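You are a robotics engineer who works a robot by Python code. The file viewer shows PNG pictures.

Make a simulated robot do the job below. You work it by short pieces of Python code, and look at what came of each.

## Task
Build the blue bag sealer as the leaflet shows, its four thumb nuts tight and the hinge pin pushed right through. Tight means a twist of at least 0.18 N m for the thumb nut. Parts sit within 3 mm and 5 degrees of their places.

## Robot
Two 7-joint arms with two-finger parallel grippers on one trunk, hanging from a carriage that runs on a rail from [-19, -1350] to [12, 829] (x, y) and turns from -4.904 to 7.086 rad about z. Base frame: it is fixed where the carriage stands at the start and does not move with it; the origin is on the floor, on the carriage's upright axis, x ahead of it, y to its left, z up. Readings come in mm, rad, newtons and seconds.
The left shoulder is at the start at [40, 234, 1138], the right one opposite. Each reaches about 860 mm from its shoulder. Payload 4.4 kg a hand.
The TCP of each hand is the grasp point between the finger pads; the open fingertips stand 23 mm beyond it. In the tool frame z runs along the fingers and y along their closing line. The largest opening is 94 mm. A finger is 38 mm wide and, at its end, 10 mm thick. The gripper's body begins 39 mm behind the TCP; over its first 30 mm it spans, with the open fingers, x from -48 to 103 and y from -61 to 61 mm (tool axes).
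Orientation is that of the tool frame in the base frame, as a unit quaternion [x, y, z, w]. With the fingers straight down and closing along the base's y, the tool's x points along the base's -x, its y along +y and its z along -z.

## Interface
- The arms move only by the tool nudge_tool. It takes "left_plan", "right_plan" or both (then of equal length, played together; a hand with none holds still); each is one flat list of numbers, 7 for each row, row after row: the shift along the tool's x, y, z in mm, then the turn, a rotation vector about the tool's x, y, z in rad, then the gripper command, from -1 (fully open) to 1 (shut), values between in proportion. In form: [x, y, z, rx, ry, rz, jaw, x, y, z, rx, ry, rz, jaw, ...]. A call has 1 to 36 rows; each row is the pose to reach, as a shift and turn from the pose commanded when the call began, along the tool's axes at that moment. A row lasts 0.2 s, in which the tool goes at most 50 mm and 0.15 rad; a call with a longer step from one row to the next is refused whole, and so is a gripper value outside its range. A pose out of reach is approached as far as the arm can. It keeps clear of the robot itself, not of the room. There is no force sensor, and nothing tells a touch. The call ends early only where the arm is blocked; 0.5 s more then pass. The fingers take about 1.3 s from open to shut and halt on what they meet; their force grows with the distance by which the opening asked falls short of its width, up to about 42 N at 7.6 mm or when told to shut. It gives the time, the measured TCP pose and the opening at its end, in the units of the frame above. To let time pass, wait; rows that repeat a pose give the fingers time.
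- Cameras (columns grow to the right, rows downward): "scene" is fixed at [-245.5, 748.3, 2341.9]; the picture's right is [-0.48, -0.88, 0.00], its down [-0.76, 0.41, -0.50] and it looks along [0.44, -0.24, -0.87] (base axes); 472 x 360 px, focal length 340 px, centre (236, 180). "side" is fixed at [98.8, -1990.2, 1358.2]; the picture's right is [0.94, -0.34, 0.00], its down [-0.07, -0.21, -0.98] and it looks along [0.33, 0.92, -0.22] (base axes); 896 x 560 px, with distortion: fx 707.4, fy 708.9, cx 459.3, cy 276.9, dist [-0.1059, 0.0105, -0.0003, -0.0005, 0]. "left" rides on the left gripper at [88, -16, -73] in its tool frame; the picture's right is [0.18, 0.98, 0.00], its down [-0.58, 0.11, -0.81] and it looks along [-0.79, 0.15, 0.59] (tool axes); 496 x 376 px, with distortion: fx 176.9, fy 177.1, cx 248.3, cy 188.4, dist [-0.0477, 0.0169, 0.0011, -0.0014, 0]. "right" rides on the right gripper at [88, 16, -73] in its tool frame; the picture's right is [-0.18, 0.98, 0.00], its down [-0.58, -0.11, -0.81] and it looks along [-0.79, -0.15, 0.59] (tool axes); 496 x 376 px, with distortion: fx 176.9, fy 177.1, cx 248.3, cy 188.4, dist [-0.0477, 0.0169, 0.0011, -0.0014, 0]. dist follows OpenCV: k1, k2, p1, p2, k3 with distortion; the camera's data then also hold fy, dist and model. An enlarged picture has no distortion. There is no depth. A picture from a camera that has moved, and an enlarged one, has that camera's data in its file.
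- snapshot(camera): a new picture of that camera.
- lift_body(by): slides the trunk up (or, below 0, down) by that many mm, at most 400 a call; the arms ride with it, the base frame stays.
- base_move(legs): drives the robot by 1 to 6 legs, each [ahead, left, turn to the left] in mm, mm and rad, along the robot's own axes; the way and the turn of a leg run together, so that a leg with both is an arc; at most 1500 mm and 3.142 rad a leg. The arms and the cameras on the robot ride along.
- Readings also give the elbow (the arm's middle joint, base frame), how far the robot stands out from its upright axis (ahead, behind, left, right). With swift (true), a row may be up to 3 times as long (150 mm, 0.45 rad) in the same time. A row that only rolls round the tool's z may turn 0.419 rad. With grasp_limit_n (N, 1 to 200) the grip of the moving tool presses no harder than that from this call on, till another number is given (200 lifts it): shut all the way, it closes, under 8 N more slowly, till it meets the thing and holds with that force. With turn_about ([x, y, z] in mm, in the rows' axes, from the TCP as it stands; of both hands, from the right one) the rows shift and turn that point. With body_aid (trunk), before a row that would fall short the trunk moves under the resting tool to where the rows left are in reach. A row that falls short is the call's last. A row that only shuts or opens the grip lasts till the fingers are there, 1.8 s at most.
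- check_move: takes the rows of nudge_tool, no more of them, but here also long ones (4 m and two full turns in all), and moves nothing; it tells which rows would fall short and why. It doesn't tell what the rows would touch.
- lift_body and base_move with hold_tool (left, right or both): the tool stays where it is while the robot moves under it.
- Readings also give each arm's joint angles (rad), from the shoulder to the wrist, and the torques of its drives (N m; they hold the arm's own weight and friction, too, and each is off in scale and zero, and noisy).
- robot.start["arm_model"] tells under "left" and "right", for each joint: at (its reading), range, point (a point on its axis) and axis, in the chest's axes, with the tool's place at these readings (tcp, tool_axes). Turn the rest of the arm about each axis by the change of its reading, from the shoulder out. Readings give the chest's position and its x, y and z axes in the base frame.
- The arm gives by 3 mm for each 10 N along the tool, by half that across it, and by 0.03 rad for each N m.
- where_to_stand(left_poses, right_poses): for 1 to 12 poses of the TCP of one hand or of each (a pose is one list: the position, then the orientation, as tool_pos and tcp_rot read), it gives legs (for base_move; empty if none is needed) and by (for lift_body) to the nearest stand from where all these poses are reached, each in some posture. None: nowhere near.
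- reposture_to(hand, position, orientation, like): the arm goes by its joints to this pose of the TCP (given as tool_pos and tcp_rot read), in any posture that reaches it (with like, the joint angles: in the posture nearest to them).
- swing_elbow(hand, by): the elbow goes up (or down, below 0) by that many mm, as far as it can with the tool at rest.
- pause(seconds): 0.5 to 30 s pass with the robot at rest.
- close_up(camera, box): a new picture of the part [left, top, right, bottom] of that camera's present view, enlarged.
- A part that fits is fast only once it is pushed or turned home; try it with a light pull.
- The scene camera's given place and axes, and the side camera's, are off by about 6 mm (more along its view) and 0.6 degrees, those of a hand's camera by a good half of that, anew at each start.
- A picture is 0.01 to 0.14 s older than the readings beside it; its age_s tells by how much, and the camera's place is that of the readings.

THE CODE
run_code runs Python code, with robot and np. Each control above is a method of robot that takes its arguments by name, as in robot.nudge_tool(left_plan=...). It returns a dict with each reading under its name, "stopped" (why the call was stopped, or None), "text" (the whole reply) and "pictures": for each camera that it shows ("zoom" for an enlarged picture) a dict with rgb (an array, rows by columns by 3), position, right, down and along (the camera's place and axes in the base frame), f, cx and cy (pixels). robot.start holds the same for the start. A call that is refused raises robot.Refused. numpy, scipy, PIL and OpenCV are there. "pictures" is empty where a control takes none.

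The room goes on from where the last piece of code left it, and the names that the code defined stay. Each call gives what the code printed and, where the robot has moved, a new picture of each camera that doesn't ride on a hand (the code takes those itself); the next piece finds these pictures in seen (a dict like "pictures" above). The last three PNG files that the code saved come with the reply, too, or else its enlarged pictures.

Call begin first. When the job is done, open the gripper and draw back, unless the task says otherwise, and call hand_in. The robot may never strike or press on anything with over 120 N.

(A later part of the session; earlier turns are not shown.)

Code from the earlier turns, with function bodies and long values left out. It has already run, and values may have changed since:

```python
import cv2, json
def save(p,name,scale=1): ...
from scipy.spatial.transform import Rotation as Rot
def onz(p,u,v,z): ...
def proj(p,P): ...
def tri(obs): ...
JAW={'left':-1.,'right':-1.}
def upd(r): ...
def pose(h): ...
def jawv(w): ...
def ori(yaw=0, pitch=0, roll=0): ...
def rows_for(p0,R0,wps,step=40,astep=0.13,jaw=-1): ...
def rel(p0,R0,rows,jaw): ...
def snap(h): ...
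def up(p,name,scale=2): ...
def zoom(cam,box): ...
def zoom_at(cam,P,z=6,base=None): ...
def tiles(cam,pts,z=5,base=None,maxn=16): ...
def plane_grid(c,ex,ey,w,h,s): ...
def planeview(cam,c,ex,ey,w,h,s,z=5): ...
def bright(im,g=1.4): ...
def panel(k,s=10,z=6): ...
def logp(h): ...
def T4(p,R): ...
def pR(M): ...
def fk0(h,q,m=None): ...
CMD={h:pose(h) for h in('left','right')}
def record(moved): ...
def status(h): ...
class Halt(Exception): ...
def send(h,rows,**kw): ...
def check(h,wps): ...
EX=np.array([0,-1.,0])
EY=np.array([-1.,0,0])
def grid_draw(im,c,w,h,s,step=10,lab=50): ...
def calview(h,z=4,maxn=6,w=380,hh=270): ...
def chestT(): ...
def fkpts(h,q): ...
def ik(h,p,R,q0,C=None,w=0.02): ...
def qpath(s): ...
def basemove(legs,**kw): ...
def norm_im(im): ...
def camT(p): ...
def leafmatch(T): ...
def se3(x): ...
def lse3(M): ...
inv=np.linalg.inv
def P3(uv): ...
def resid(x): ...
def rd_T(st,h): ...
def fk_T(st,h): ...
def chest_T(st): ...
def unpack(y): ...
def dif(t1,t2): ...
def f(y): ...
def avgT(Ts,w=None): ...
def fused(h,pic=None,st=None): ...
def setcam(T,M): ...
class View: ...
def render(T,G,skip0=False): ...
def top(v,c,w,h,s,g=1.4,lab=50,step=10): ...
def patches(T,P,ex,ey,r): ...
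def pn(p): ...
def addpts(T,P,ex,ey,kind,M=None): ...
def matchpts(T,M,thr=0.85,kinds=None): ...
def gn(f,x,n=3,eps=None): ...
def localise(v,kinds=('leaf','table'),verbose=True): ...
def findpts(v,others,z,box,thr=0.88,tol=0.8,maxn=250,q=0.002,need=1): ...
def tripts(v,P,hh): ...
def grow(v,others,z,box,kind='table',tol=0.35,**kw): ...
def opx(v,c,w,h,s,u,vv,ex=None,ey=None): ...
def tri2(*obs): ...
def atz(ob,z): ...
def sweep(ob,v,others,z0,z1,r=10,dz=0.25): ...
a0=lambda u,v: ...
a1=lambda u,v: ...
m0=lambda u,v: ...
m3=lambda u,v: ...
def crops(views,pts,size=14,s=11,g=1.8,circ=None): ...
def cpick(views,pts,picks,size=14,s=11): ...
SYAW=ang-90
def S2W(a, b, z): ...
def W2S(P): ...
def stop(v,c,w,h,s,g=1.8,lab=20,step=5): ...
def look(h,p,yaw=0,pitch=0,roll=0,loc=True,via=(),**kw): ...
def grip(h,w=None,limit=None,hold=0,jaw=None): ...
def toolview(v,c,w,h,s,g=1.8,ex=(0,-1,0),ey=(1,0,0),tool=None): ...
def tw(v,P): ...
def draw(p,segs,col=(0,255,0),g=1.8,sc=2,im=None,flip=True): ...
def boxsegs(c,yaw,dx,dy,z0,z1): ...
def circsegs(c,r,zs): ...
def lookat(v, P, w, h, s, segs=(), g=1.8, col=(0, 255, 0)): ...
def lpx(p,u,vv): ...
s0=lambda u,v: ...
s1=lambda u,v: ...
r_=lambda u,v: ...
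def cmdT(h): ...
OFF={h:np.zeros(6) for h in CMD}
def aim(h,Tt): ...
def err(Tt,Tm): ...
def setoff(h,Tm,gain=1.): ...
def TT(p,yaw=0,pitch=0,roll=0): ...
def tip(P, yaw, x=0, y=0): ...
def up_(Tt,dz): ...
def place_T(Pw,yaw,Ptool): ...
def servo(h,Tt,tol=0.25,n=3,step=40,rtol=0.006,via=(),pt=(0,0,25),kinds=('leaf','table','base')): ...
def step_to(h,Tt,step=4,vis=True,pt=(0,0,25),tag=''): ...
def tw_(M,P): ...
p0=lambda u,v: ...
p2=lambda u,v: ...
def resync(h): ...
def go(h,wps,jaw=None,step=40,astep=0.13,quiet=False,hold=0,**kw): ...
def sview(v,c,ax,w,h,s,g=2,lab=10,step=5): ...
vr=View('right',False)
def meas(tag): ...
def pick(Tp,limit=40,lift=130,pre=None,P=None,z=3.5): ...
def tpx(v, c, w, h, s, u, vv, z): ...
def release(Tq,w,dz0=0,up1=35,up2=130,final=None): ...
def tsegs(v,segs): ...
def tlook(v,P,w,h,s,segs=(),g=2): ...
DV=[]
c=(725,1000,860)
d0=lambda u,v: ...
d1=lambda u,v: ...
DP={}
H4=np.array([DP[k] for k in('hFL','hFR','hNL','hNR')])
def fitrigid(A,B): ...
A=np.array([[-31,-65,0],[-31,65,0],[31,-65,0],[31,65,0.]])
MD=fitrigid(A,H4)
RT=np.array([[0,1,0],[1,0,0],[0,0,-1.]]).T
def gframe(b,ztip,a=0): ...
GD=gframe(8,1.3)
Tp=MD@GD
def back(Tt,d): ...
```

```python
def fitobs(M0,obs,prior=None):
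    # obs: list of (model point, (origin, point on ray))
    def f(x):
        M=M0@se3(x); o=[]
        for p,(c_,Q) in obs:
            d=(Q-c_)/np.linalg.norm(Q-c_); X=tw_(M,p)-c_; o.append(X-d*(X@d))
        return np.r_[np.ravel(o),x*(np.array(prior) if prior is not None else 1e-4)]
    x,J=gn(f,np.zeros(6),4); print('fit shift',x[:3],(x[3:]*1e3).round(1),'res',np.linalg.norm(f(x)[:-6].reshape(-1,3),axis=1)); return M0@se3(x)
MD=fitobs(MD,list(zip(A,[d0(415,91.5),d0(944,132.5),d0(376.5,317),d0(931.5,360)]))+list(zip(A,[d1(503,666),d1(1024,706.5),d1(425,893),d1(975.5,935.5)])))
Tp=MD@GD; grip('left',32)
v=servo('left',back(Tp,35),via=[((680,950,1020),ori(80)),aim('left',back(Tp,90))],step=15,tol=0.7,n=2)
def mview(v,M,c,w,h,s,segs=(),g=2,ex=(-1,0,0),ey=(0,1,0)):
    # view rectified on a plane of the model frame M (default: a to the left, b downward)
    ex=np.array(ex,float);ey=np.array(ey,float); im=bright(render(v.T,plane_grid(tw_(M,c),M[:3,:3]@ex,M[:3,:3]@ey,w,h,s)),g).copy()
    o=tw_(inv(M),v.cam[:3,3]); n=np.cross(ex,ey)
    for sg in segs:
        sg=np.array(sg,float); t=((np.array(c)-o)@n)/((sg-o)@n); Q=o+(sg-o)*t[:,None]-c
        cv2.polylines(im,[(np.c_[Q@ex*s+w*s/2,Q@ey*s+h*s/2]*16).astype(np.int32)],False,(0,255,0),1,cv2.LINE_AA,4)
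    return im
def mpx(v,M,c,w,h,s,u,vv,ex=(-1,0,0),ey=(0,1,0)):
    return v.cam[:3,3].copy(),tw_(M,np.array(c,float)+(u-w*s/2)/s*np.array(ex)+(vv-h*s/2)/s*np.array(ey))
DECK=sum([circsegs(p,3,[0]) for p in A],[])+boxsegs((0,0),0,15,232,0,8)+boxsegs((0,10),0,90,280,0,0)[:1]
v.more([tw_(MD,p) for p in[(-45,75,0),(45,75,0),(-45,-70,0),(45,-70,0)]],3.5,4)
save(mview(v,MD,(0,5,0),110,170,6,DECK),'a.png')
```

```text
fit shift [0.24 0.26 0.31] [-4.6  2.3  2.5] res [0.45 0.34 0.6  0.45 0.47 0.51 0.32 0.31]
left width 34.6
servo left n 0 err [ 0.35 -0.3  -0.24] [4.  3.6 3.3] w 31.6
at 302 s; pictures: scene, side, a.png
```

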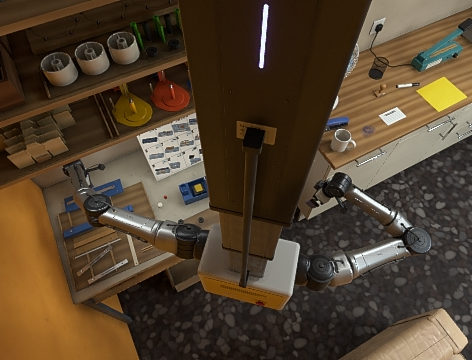

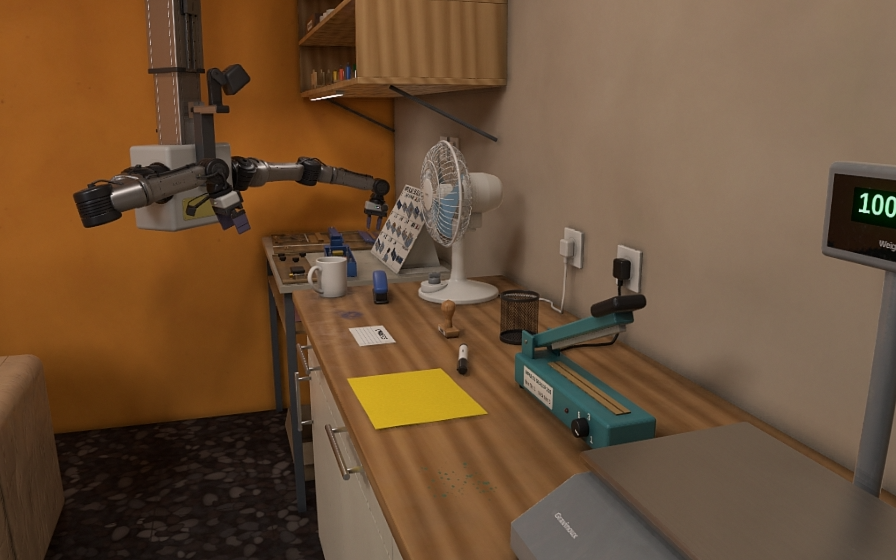

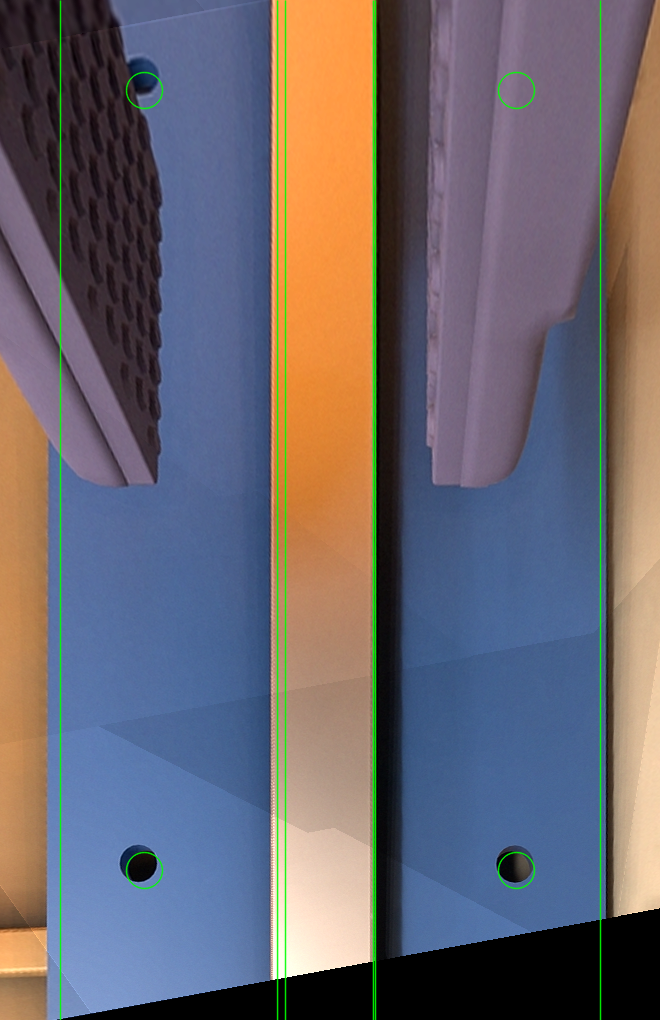

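```python
m_=lambda u,vv:mpx(v,MD,(0,5,0),110,170,6,u,vv)
MD2=fitobs(MD,[((31,65,0),m_(138.5,863.5)),((-31,65,0),m_(515,864)),((31,-65,0),m_(140.5,75))],prior=[.01,.01,.01,30,30,1])
MD=MD2; Tp=MD@GD
go('left',[aim('left',back(Tp,15))+(8,),aim('left',Tp)+(5,)],hold=1); grip('left',20); grip('left',None,limit=200,hold=1)
v0=View('left'); v0.more([tw_(MD,p) for p in[(-35,68,0),(35,68,0)]],4,2); print(tw_(inv(MD),tw(v0,(0,0,23))))
go('left',[aim('left',up_(Tp,20))+(5,),aim('left',up_(Tp,45))+(10,)],hold=1)
v1=View('left'); v1.more([tw(v1,p) for p in[(57,-35,24),(57,35,24)]],4,2)
save(np.hstack([mview(u,u.tool@inv(GD),(0,20,0),110,130,6,DECK) for u in(v0,v1)]),'a.png')
```

```text
fit shift [ 0.25 -0.69  1.49] [ 0.8  0.4 -2.1] res [0.02 0.02 0.01]
left t=304 [ 755.7 1006.3  866.1] d [ 0.44  0.11 -0.47] ypr [85.43  0.06 10.73] w 31.6 q [ 0.91  1.51 -1.4   0.76  1.88 -1.4   1.42] elb [ 478  954 1128] -296.0
left width 20.6
left width 15.5
[-0.76  7.56  0.51]
left t=307 [ 754.  1005.7  910.1] d [-1.26 -0.49 -1.47] ypr [85.43  0.06 10.73] w 15.5 q [ 0.97  1.57 -1.32  0.83  1.8  -1.5   1.46] elb [ 470  963 1145] -296.0
at 307 s; pictures: scene, side, a.png
```

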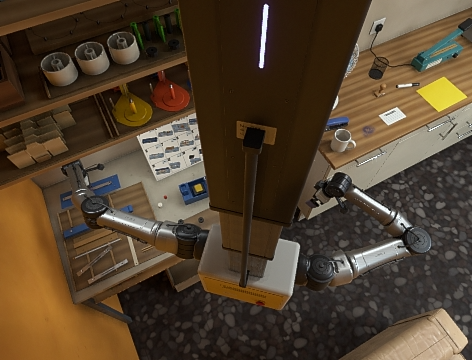

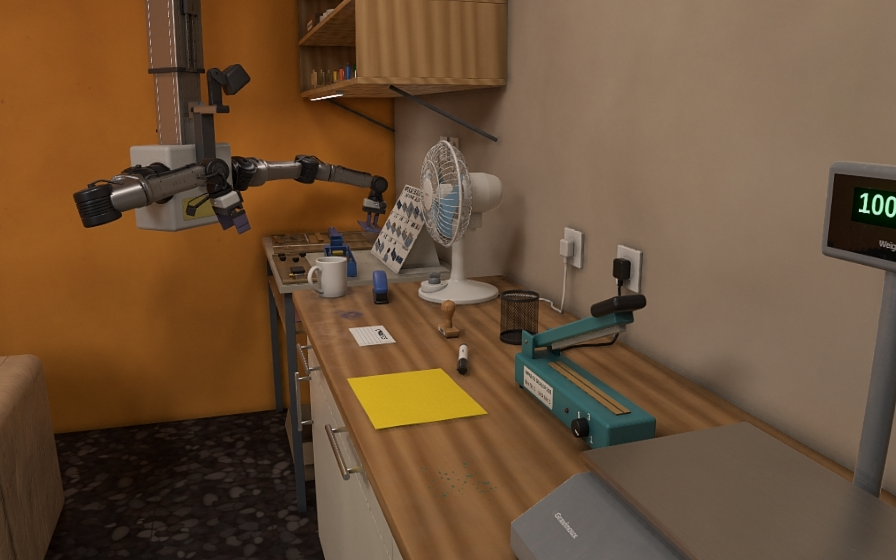

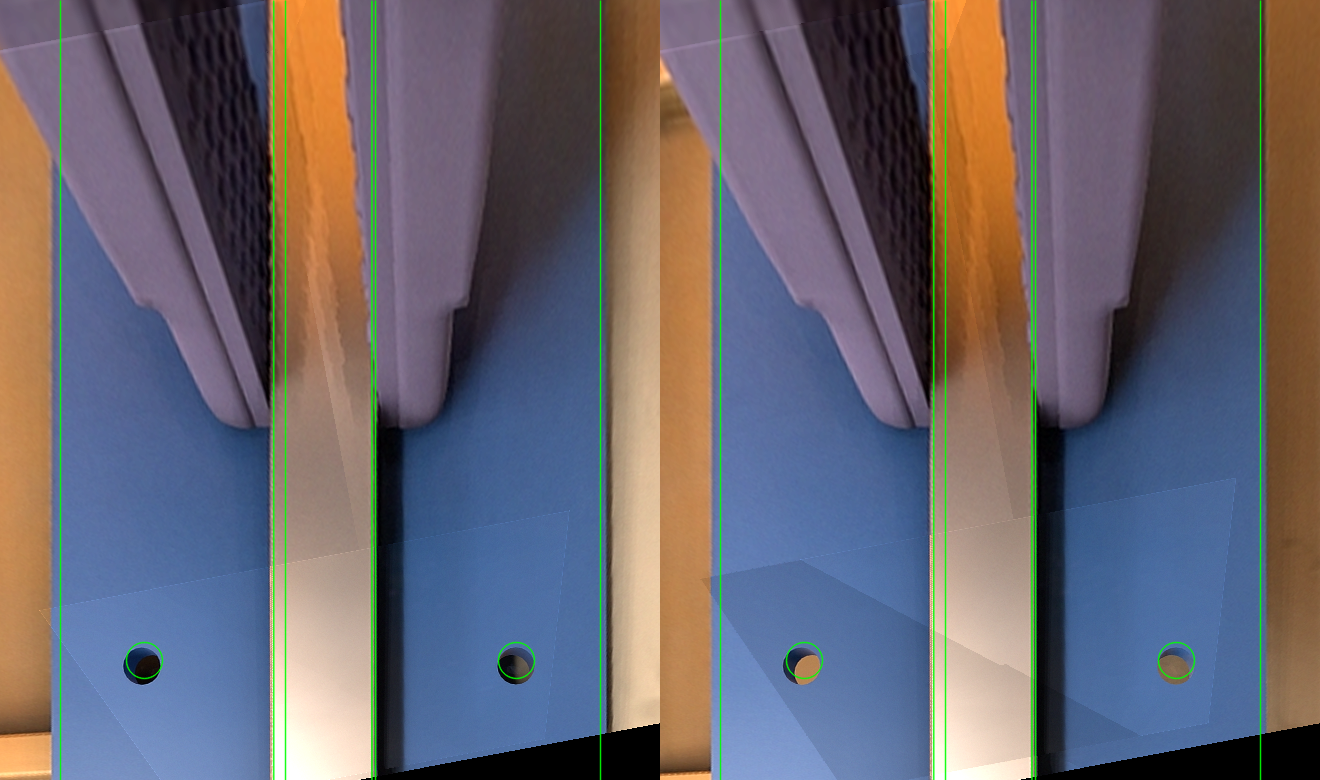

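```python
Mh=v1.tool@inv(GD); m_=lambda u,vv:mpx(v1,Mh,(0,20,0),110,130,6,u-660,vv)
Mh=fitobs(Mh,[((31,65,0),m_(802.5,666)),((-31,65,0),m_(1175.5,666))],prior=[.01,.01,.01,100,100,30]); INH=inv(v1.tool)@Mh; print(lse3(INH@GD))
def MS(a=0,b=0,z=0): return T4(S2W(a,b,z),Rot.from_euler('z',SYAW,degrees=True))
Tq=MS(0,0,886)@inv(INH)
go('left',[aim('left',up_(Tp,90))+(20,),((680,950,1020),ori(80),25),((580,860,1030),ori(30),25),((560,760,1040),ori(-40),25),((540,640,1040),ori(-90),25),aim('left',up_(Tq,110))+(25,)],astep=0.09)
go('right',[((260,230,1050),ori(35,35)),((345,270,985),ori(35,50))])
v=servo('left',up_(Tq,60),step=15,tol=0.8,n=2,pt=INH[:3,3])
v.more([tw(v,p) for p in[(57,-35,24),(57,35,24)]],4,2)
vr=localise(View('right')); vr.more([S2W(a,b,z) for a in(-45,45) for b in(-130,150) for z in(885,950)],3,4)
STUDS=sum([circsegs(S2W(*p),1.6,[901]) for p in A],[])
def msegs(M,segs): return [np.array([tw_(M,p) for p in s]) for s in segs]
DECK=sum([circsegs(p,3.1,[0]) for p in A],[])+boxsegs((0,0),0,16,232,0,8)+boxsegs((0,10),0,92,280,-4,0)
save(mview(v,v.tool@INH,(0,20,0),110,130,6,DECK),'a.png'); save(lookat(vr,S2W(0,-20,915),300,150,4.5,STUDS+msegs(v.tool@INH,DECK)),'b.png')
```

```text
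fit shift [0.13 1.08 0.26] [ 0. -0. -0.] res [0. 0.]
[ 1.08  0.13 -0.26 -0.    0.    0.  ]
left hand would fall short: row 25, 26 (row 25: joint 2, 7 at its end (1 is at the shoulder); short by 21.0 mm and 2.827 rad; another posture of the arm reaches the last pose; with body_aid the robot looks for a place from which the rows are in reach) [(1, array([ 755., 1006.,  942.])), (5, array([ 660.,  932., 1022.])), (9, array([ 580.,  860., 1030.])), (13, array([ 569.,  803., 1036.])), (17, array([ 556.,  736., 1040.])), (21, array([ 540.,  640., 1040.])), (25, array([ 514.,  461., 1022.]))]
Traceback (most recent call last):
  File "code78", line 6, in <module>
    go('left',[aim('left',up_(Tp,90))+(20,),((680,950,1020),ori(80),25),((580,860,1030),ori(30),25),((560,760,1040),ori(-40),25),((540,640,1040),ori(-90),25),aim('left',up_(Tq,110))+(25,)],astep=0.09)
    ~~^^^^^^^^^^^^^^^^^^^^^^^^^^^^^^^^^^^^^^^^^^^^^^^^^^^^^^^^^^^^^^^^^^^^^^^^^^^^^^^^^^^^^^^^^^^^^^^^^^^^^^^^^^^^^^^^^^^^^^^^^^^^^^^^^^^^^^^^^^^^^^^^^^^^^^^^^^^^^^^^^^^^^^^^^^^^^^^^^^^^^^^^^^^^^^^^^^
  File "code54", line 10, in go
    if 'every row is in reach' not in r['text']: print(r['text'],[ (i+1,s[0].round()) for i,s in enumerate(sub)][::4]); raise Halt('not moved')
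                                                                                                                        ^^^^^^^^^^^^^^^^^^^^^^^
Halt: not moved
at 307 s; pictures: scene, side
```

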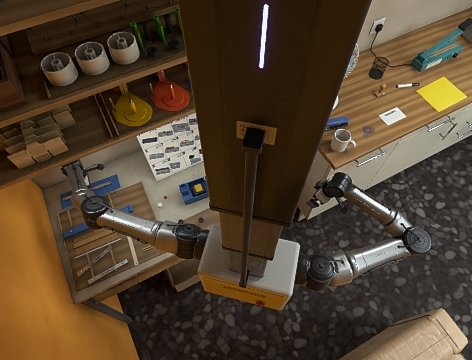

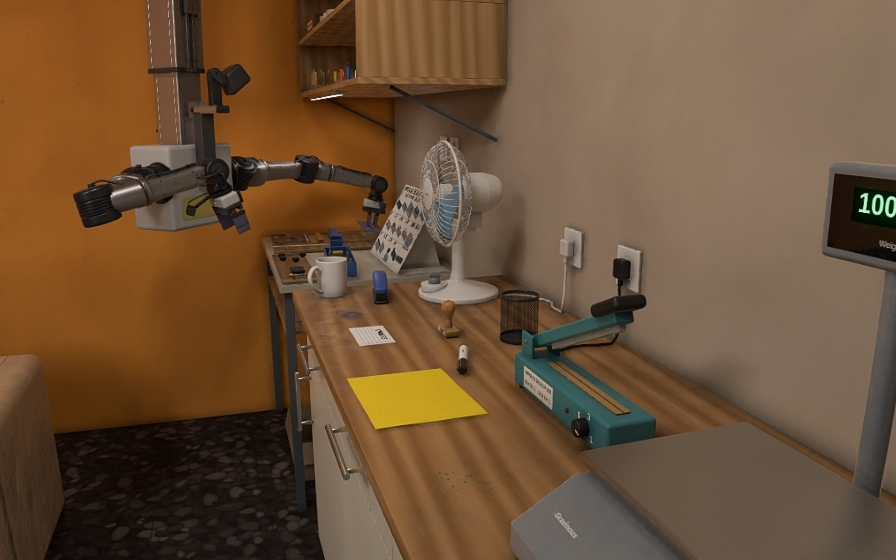

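```python
def go(h,wps,jaw=None,step=40,astep=0.13,quiet=False,hold=0,**kw):
    if jaw is not None: JAW[h]=jaw
    rows=rows_for(*CMD[h],wps,step,astep); rows+=[rows[-1]]*hold
    while rows:
        p0,R0=CMD[h]; n=1
        while n<min(36,len(rows)) and (R0.inv()*rows[n][1]).magnitude()<2.7: n+=1
        part,rows=rows[:n],rows[n:]
        if max(np.linalg.norm(q[0]-p0)+100*(R0.inv()*q[1]).magnitude() for q in part)>40:
            r=robot.check_move(**{h+'_plan':rel(p0,R0,part,JAW[h])})
            if 'every row is in reach' not in r['text']: print(r['text'],[(i+1,s[0].round()) for i,s in enumerate(part)][::4]); raise Halt('not moved')
        r=send(h,part,**kw)
    if not quiet: status(h)
    return r
go('left',[aim('left',up_(Tp,90))+(20,),((680,950,1020),ori(80),25),((580,860,1030),ori(30),25),((560,760,1040),ori(-40),25),((540,640,1040),ori(-90),25),aim('left',up_(Tq,110))+(25,)],astep=0.09)
go('right',[((260,230,1050),ori(35,35)),((345,270,985),ori(35,50))])
v=servo('left',up_(Tq,60),step=15,tol=0.8,n=2,pt=INH[:3,3])
v.more([tw(v,p) for p in[(57,-35,24),(57,35,24)]],4,2)
vr=localise(View('right')); vr.more([S2W(a,b,z) for a in(-45,45) for b in(-130,150) for z in(885,950)],3,4)
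STUDS=sum([circsegs(S2W(*p),1.6,[901]) for p in A],[])
def msegs(M,segs): return [np.array([tw_(M,p) for p in s]) for s in segs]
DECK=sum([circsegs(p,3.1,[0]) for p in A],[])+boxsegs((0,0),0,16,232,0,8)+boxsegs((0,10),0,92,280,-4,0)
save(mview(v,v.tool@INH,(0,20,0),110,130,6,DECK),'a.png'); save(lookat(vr,S2W(0,-20,915),300,150,4.5,STUDS+msegs(v.tool@INH,DECK)),'b.png')
```

```text
left t=318 [ 509.6  439.3 1020.6] d [-1.57  0.84  0.56] ypr [-96.     0.32   0.18] w 15.5 q [ 1.32  0.94 -1.19  2.07  1.52 -1.8   0.17] elb [ 564  752 1110] -296.0
right t=320 [343.9 272.5 984.5] d [-1.1  2.5 -0.5] ypr [35.02 50.03  0.1 ] w 93.8 q [ 1.15  0.59 -1.29  2.1   1.21 -0.9   0.09] elb [ -24   22 1032] -296.0
servo left n 17 err [ 0.79  0.26 -0.31] [ 7.5  3.1 -1.6] w 15.5
servo left n 19 err [-0.1   0.32 -0.45] [-5.1 -0.8 -1.3] w 15.5
loc right n 26 / 36 leaf 34 corr [-0.4  0.6 -0.2  0.4 -2.1 -1.6] sd [0.11 0.16 0.1 ] med 0.18
at 322 s; pictures: scene, side, a.png, b.png
```

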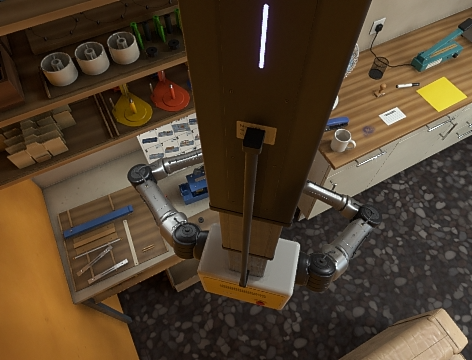

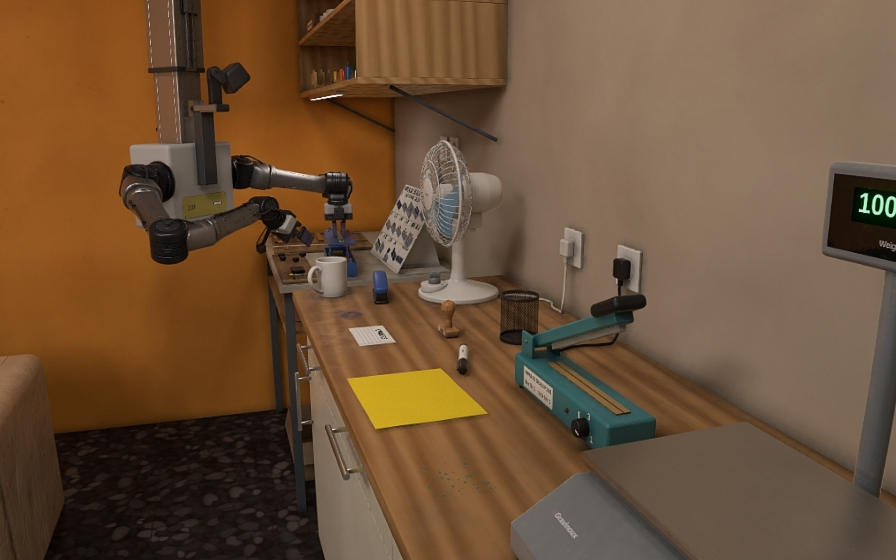

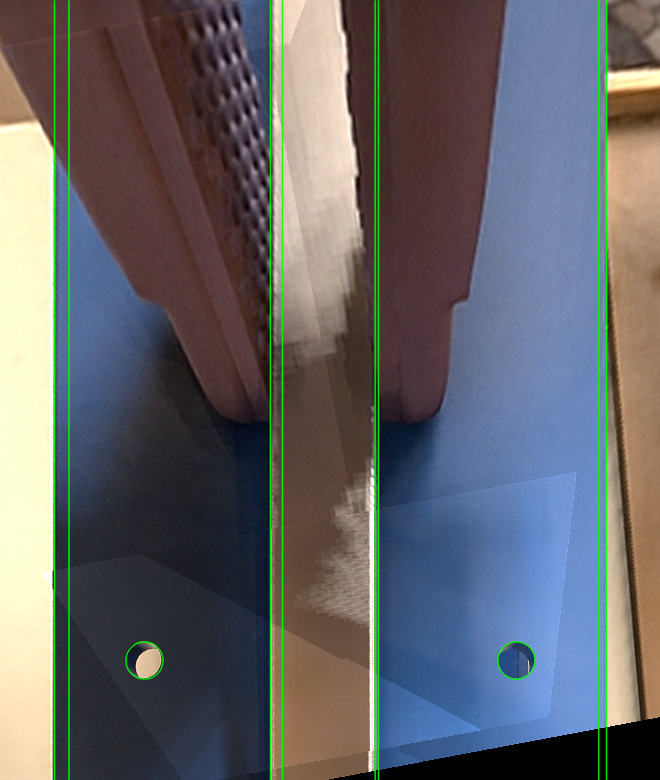

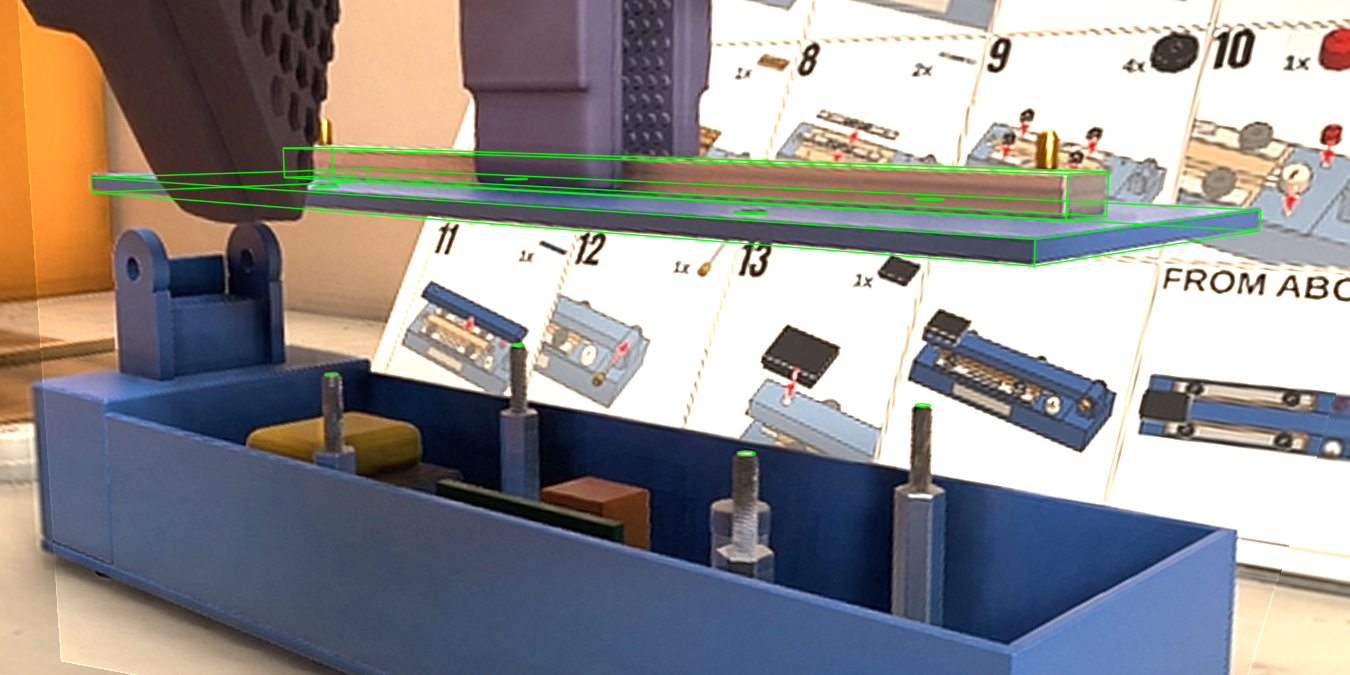

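```python
PT=INH[:3,3]
v=servo('left',up_(Tq,22),step=8,tol=0.5,n=3,pt=PT)
for dz in(19,16,12):
    v=step_to('left',up_(Tq,dz),pt=PT,step=2)
    if tw(v,PT)[2]-(886+dz)>2.2: print('resisted'); break
v.more([tw(v,p) for p in[(57,-35,24),(57,35,24)]],4,2)
def rlook(pts,z=3,n=4):
    global vr
    u=View('right',False); u.set(vr.cam) if np.abs(np.array(u.st['right_joint angles'])-vr.st['right_joint angles']).max()<0.0015 and u.st['trunk travel left (down, up)']==vr.st['trunk travel left (down, up)'] else (u.add([zoom('right',[0,0,256,194]),zoom('right',[240,0,496,194])]),localise(u,verbose=False))
    u.more(pts,z,n); vr=u; return u
rlook([S2W(a,b,z) for a in(-45,45) for b in(-100,100) for z in(885,915)],4,4)
save(mview(v,v.tool@INH,(0,65,0),110,40,6,DECK),'a.png'); save(lookat(vr,S2W(0,-20,895),300,90,4.5,STUDS),'b.png')
```

```text
servo left n 14 err [-0.7   1.3   0.96] [-4.5 -0.3 -0.9] w 15.5
servo left n 14 err [-0.15 -0.54 -0.22] [-4.3 -0.3 -1.2] w 15.5
servo left n 14 err [ 0.04 -0.32 -0.06] [ 3.4 -5.6 -1.1] w 15.5
 z aim 905.0 off [-0.35  0.21  1.09] [-3.2  5.3  1.2] n 13 w 15.5 tq [16.8  3.5  8.1  1.4  0.  -0.1  0.1]
 z aim 902.0 off [-0.58  0.3   0.66] [-2.9  5.6  1.2] n 12 w 15.5 tq [16.7  3.3  7.8  1.6  0.  -0.   0.1]
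 z aim 898.0 off [-0.64  0.15  0.82] [-2.8  4.5  0.7] n 10 w 15.5 tq [16.2  4.1  7.7  1.8  0.2  0.   0.2]
at 327 s; pictures: scene, side, a.png, b.png
```

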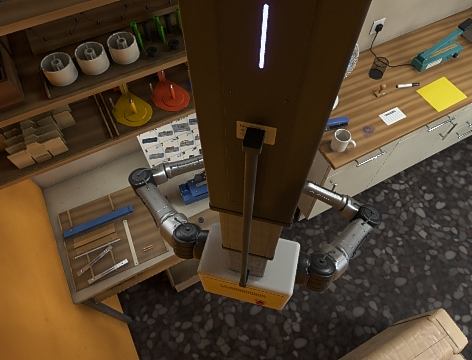

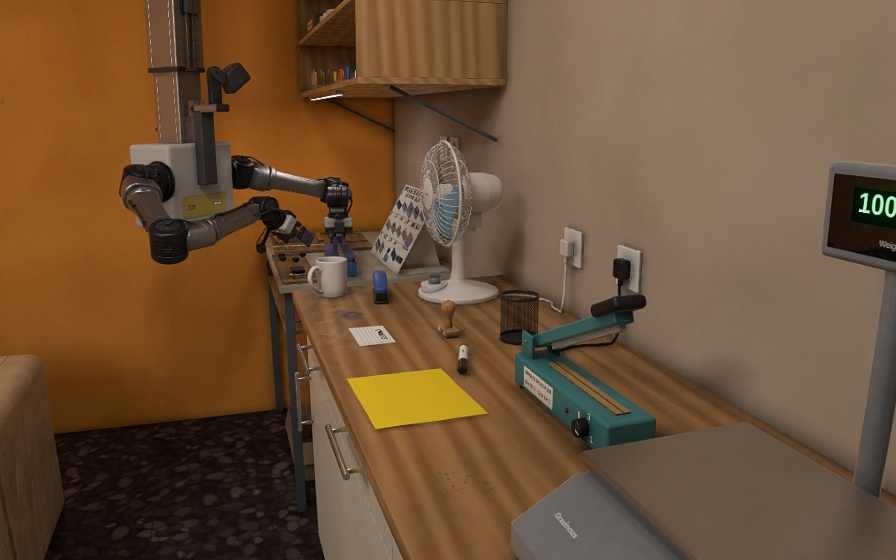

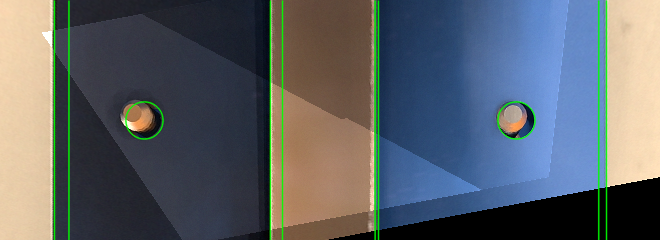

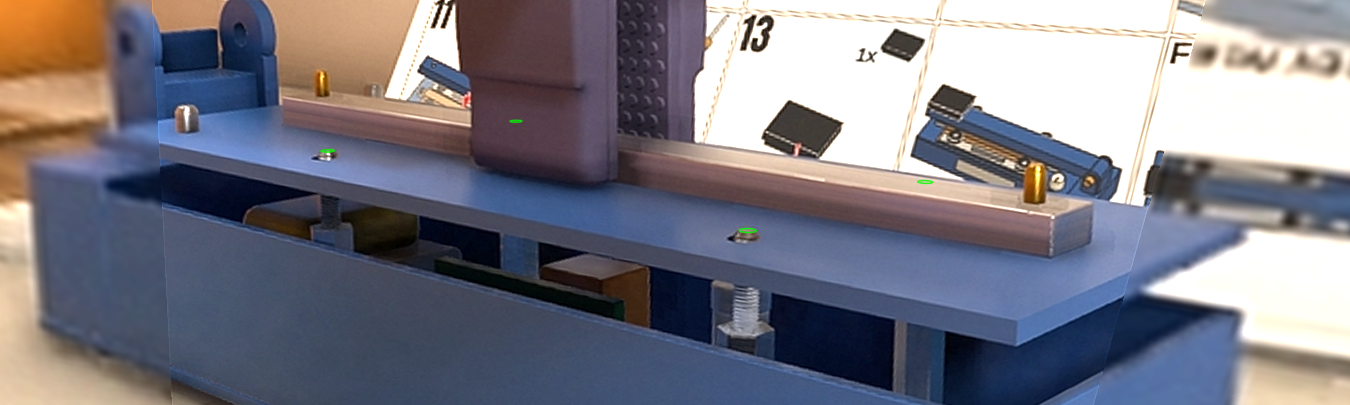

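```python
OFF['left'][0]+=0.4
for dz in(7,3,0,-2):
    v=step_to('left',up_(Tq,dz),pt=PT,step=2)
    if tw(v,PT)[2]-(886+dz)>2.6: print('resisted'); break
print(tw(v,PT))
if tw(v,PT)[2]<886.8:
    release(Tq,26,-0.7,final=94)
    v=localise(View('left')); v.more([S2W(a,b,890) for a in(-45,45) for b in(-130,80)],3,4)
    rlook([S2W(a,b,z) for a in(-45,45) for b in(-130,150) for z in(875,905)],3.5,4)
    save(lookat(vr,S2W(0,-10,885),300,90,4.5,STUDS+msegs(MS(0,0,886),DECK)),'b.png')
    save(mview(v,MS(0,0,886),(0,-25,0),230,110,5,DECK,ex=(0,-1,0),ey=(-1,0,0)),'a.png')
```

```text
z aim 893.0 off [-0.27  0.32  0.28] [-2.6  5.2  1.1] n 8 w 15.5 tq [16.6  4.4  8.   1.8 -0.   0.   0.2]
 z aim 889.0 off [-0.04  0.23  0.79] [-3.1  4.7  0.8] n 8 w 15.5 tq [16.4  3.3  7.9  1.2 -0.   0.   0.1]
 z aim 886.0 off [0.12 0.37 1.86] [9.7 2.2 1.5] n 8 w 15.5 tq [16.3  3.6  7.3  1.1 -0.   0.2  0.1]
 z aim 884.0 off [0.33 0.32 3.35] [11.7  2.6  2. ] n 8 w 15.5 tq [14.3  3.8  6.4  0.6 -0.2  0.3  0.1]
resisted
[510.94 431.84 887.35]
at 330 s; pictures: scene, side, 1051_zoom.png, 1054_zoom.png, 1055_zoom.png
```

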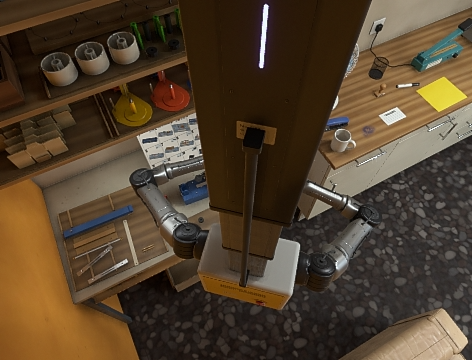

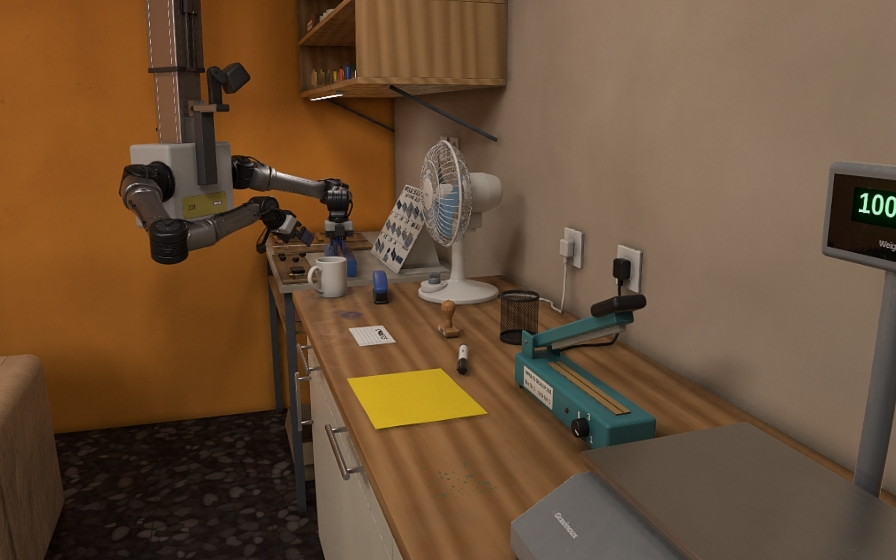

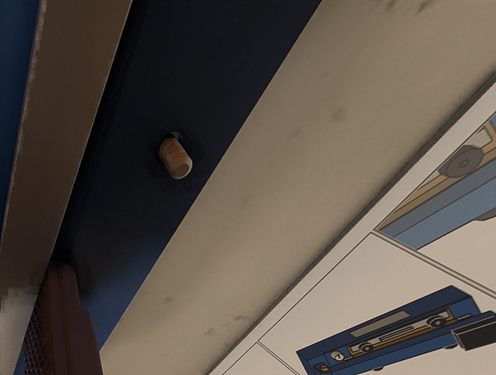

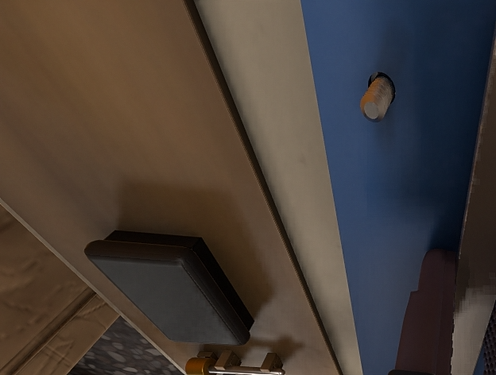

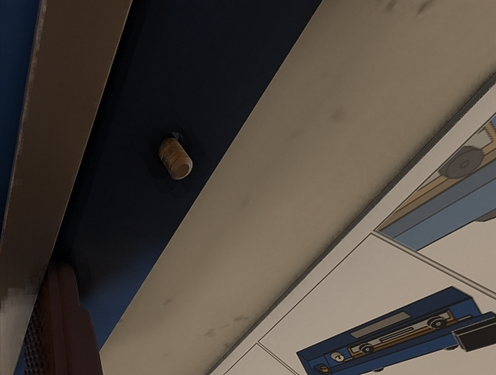

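```python
rlook([S2W(a,b,z) for a in(-45,0) for b in(120,160) for z in(875,905)],6,1); ima=lookat(vr,S2W(-40,145,886),70,40,8)
v=step_to('left',up_(Tq,3),pt=PT,step=2)
Tq2=MS(-0.3,-1.2,886)@inv(INH)
for dz in(3,0,-2):
    v=step_to('left',up_(Tq2,dz),pt=PT,step=2)
print(W2S(tw(v,PT)))
rlook([S2W(a,b,z) for a in(-45,0) for b in(120,160) for z in(875,905)],6,1)
save(np.hstack([ima,lookat(vr,S2W(-40,145,886),70,40,8)]),'a.png')
```

```text
z aim 889.0 off [0.17 0.48 0.38] [-2.4  4.2  0.8] n 8 w 15.5 tq [16.3  3.7  7.7  1.6  0.  -0.2  0.1]
 z aim 889.0 off [-0.24  0.47 -0.15] [-2.1  5.4  1.1] n 8 w 15.5 tq [16.4  4.4  8.4  1.7  0.1  0.   0.1]
 z aim 886.0 off [0.55 0.4  0.46] [-2.7  5.9  1.5] n 8 w 15.5 tq [16.4  3.4  7.7  1.6 -0.   0.   0.1]
 z aim 884.0 off [0.41 0.29 1.57] [-2.5  4.4  1.4] n 8 w 15.5 tq [15.   3.9  7.2  1.3 -0.   0.1  0.2]
[  0.11  -0.91 885.57]
at 332 s; pictures: scene, side, a.png
```

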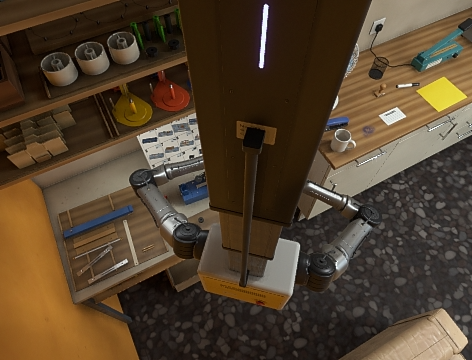

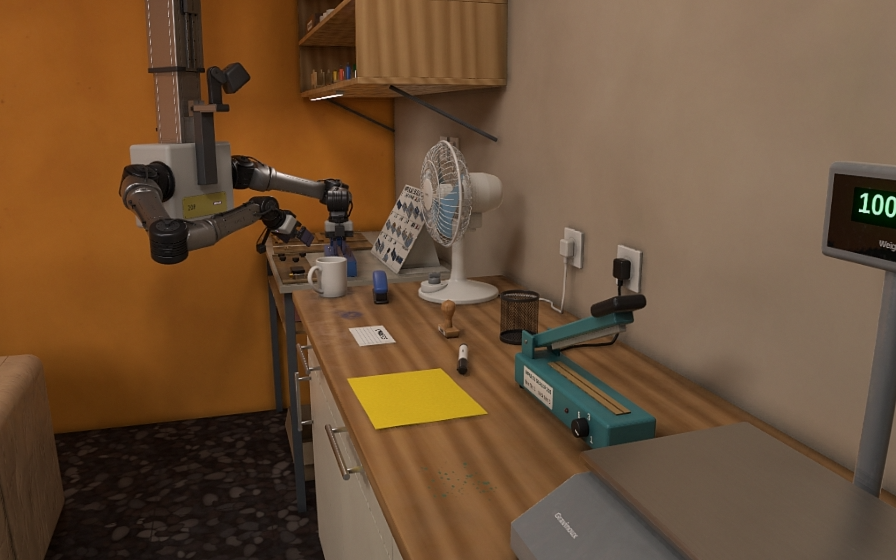

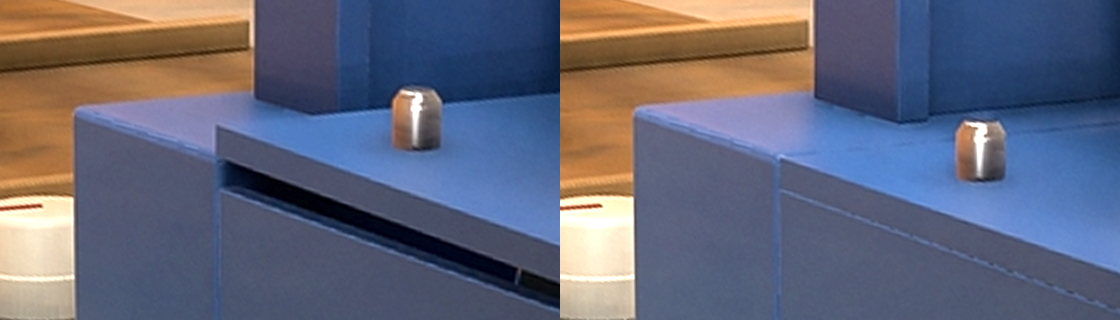

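```python
Tq2=MS(0,-0.6,886)@inv(INH)
release(Tq2,26,-0.5,up2=100,final=94)
KP=np.array([S2W(0,108,901),S2W(0,-108,901),S2W(31,126,893),S2W(-31,126,893)]+[S2W(*p[:2],901) for p in A])
KV=[]
for p in [(S2W(0,75,1010),-96,0),(S2W(-10,-60,1010),-30,-10),(S2W(-10,90,1010),20,-10)]:
    v=look('left',*p)
    for k in KP:
        uv=proj(v.T[0],k)[0]
        if 0<uv[0]<496 and 0<uv[1]<215: v.at(k,6)
    KV.append(v)
save(crops(KV,KP,circ=2,size=12,s=12),'a.png')
```

```text
left width 26.4
left width 94.0
left t=338 [ 516.9  504.9 1008.9] d [-1.47 -1.25 -1.1 ] ypr [-95.91   0.18  -0.32] w 94.0 q [ 1.24  1.13 -1.15  2.19  1.53 -1.74  0.09] elb [ 548  825 1116] -296.0
loc left n 33 / 33 leaf 21 corr [-0.1 -0.4  0.2 -1.  -1.8 -0.2] sd [0.09 0.11 0.12] med 0.07
left t=340 [ 493.5  371.6 1008.8] d [-0.89 -1.32 -1.2 ] ypr [-29.86  -9.83   0.35] w 94.0 q [ 1.38  0.73 -1.29  1.84  1.64 -1.8   1.34] elb [ 567  674 1112] -296.0
loc left n 19 / 19 leaf 7 corr [-0.5  0.4 -0.3  1.8 -1.1  0.3] sd [0.16 0.1  0.15] med 0.07
left t=342 [ 509.3  521.3 1007.5] d [-0.68 -0.81 -2.5 ] ypr [19.88 -9.93 -0.13] w 94.0 q [ 1.33  1.22 -1.25  2.18  1.72 -1.62  2.04] elb [ 540  856 1128] -296.0
loc left n 34 / 34 leaf 13 corr [-0.1  0.2 -0.9 -0.4  0.2  0.1] sd [0.06 0.07 0.06] med 0.07
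at 342 s; pictures: scene, side, a.png
```

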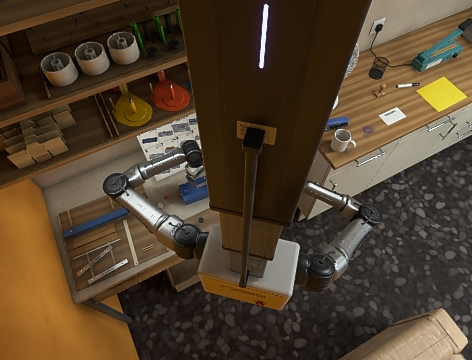

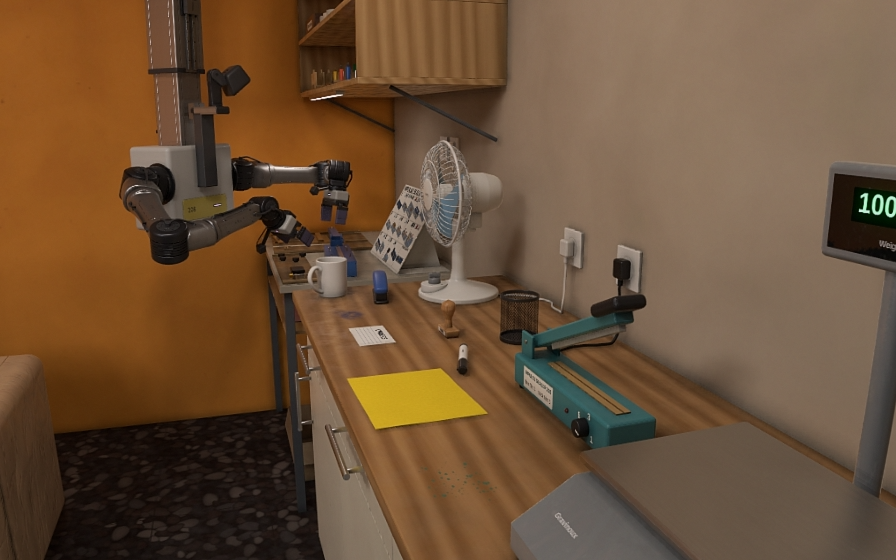

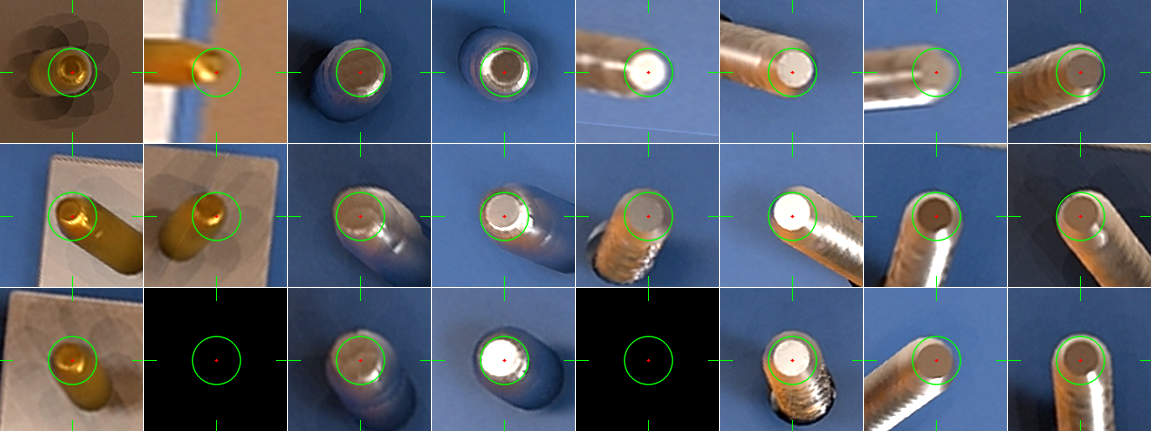

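```python
KP2=cpick(KV,KP,[(72,68),(70,212),(69,356),(209,207),(360,68),(358,213),(359,356),(505,68),(503,212),(502,357),(648,72),(648,215),(795,69),(791,212),(791,356),(937,71),(935,214),(936,357),(1083,70),(1080,213),(1080,356)],12,12)
print(W2S(KP2))
go('right',[((260,230,1050),ori(35,35))],quiet=True)
TV=[]
for p in [(500,960,1020,0,-12),(440,1000,1020,-10,-15),(470,1020,990,70,0)]:
    v=look('left',p[:3],*p[3:],via=[((560,760,1040),ori(0))] if not TV else []); v.more(plane_grid((450,1030,845),EX,EY,300,260,0.1).reshape(-1,3),3.5,8); TV.append(v)
c=(445,1035,840)
save(top(TV[0],(495,1035,840),320,180,4,1.6,20),'a.png'); save(top(TV[1],(425,1035,840),320,250,4,1.6,20),'b.png'); save(top(TV[2],(445,1060,840),270,280,3.5,1.6,20),'c.png')
```

```text
0 [522.09 539.08 901.16] [0.07 0.05 0.09]
1 [500.1  324.72 901.  ] (one view)
2 [554.75 553.7  893.13] [0.06 0.08 0.02]
3 [493.12 560.1  893.15] [0.09 0.04 0.12]
4 [473.03 370.15 901.04] [0.04 0.04]
5 [486.77 499.4  901.31] [0.06 0.05 0.09]
6 [534.75 363.81 901.18] [0.04 0.03 0.06]
7 [548.3  492.91 901.26] [0.03 0.06 0.08]
[[   0.27  108.14  901.16]
 [   0.69 -107.34  901.  ]
 [  31.24  126.07  893.13]
 [ -30.72  126.04  893.15]
 [ -30.96  -64.98  901.04]
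 [ -30.73   65.    901.31]
 [  31.08  -64.87  901.18]
 [  31.14   64.94  901.26]]
left t=347 [ 501.9  960.5 1022.2] d [1.9 0.5 2.2] ypr [ -0.04 -11.82  -0.35] w 94.0 q [ 1.34  2.32 -1.44  2.03  1.79 -1.65  0.46] elb [ 231 1077 1208] -291.0
loc left n 5 / 5 leaf 3 corr [ 0.  -0.6 -0.2  1.1  0.3 -0.2] sd [0.21 0.2  0.3 ] med 0.03
left t=348 [ 441.2 1000.1 1023.9] d [1.2 0.1 3.9] ypr [-10.09 -14.86  -0.16] w 94.0 q [ 1.33  2.48 -1.48  2.09  1.76 -1.69  0.17] elb [ 168 1076 1220] -291.0
loc left n 3 / 3 leaf 0 corr [-0.4 -0.  -0.1  0.4 -0.5 -1. ] sd [0.32 0.32 0.33] med 0.05
left t=350 [ 470.  1020.3  989.7] d [ 0.   0.3 -0.3] ypr [70.05 -0.13 -0.19] w 94.0 q [ 1.39  2.52 -1.58  2.06  1.65 -1.4   1.49] elb [ 155 1073 1202] -291.0
loc left n 0 / 0
at 350 s; pictures: scene, side, a.png, b.png, c.png
```

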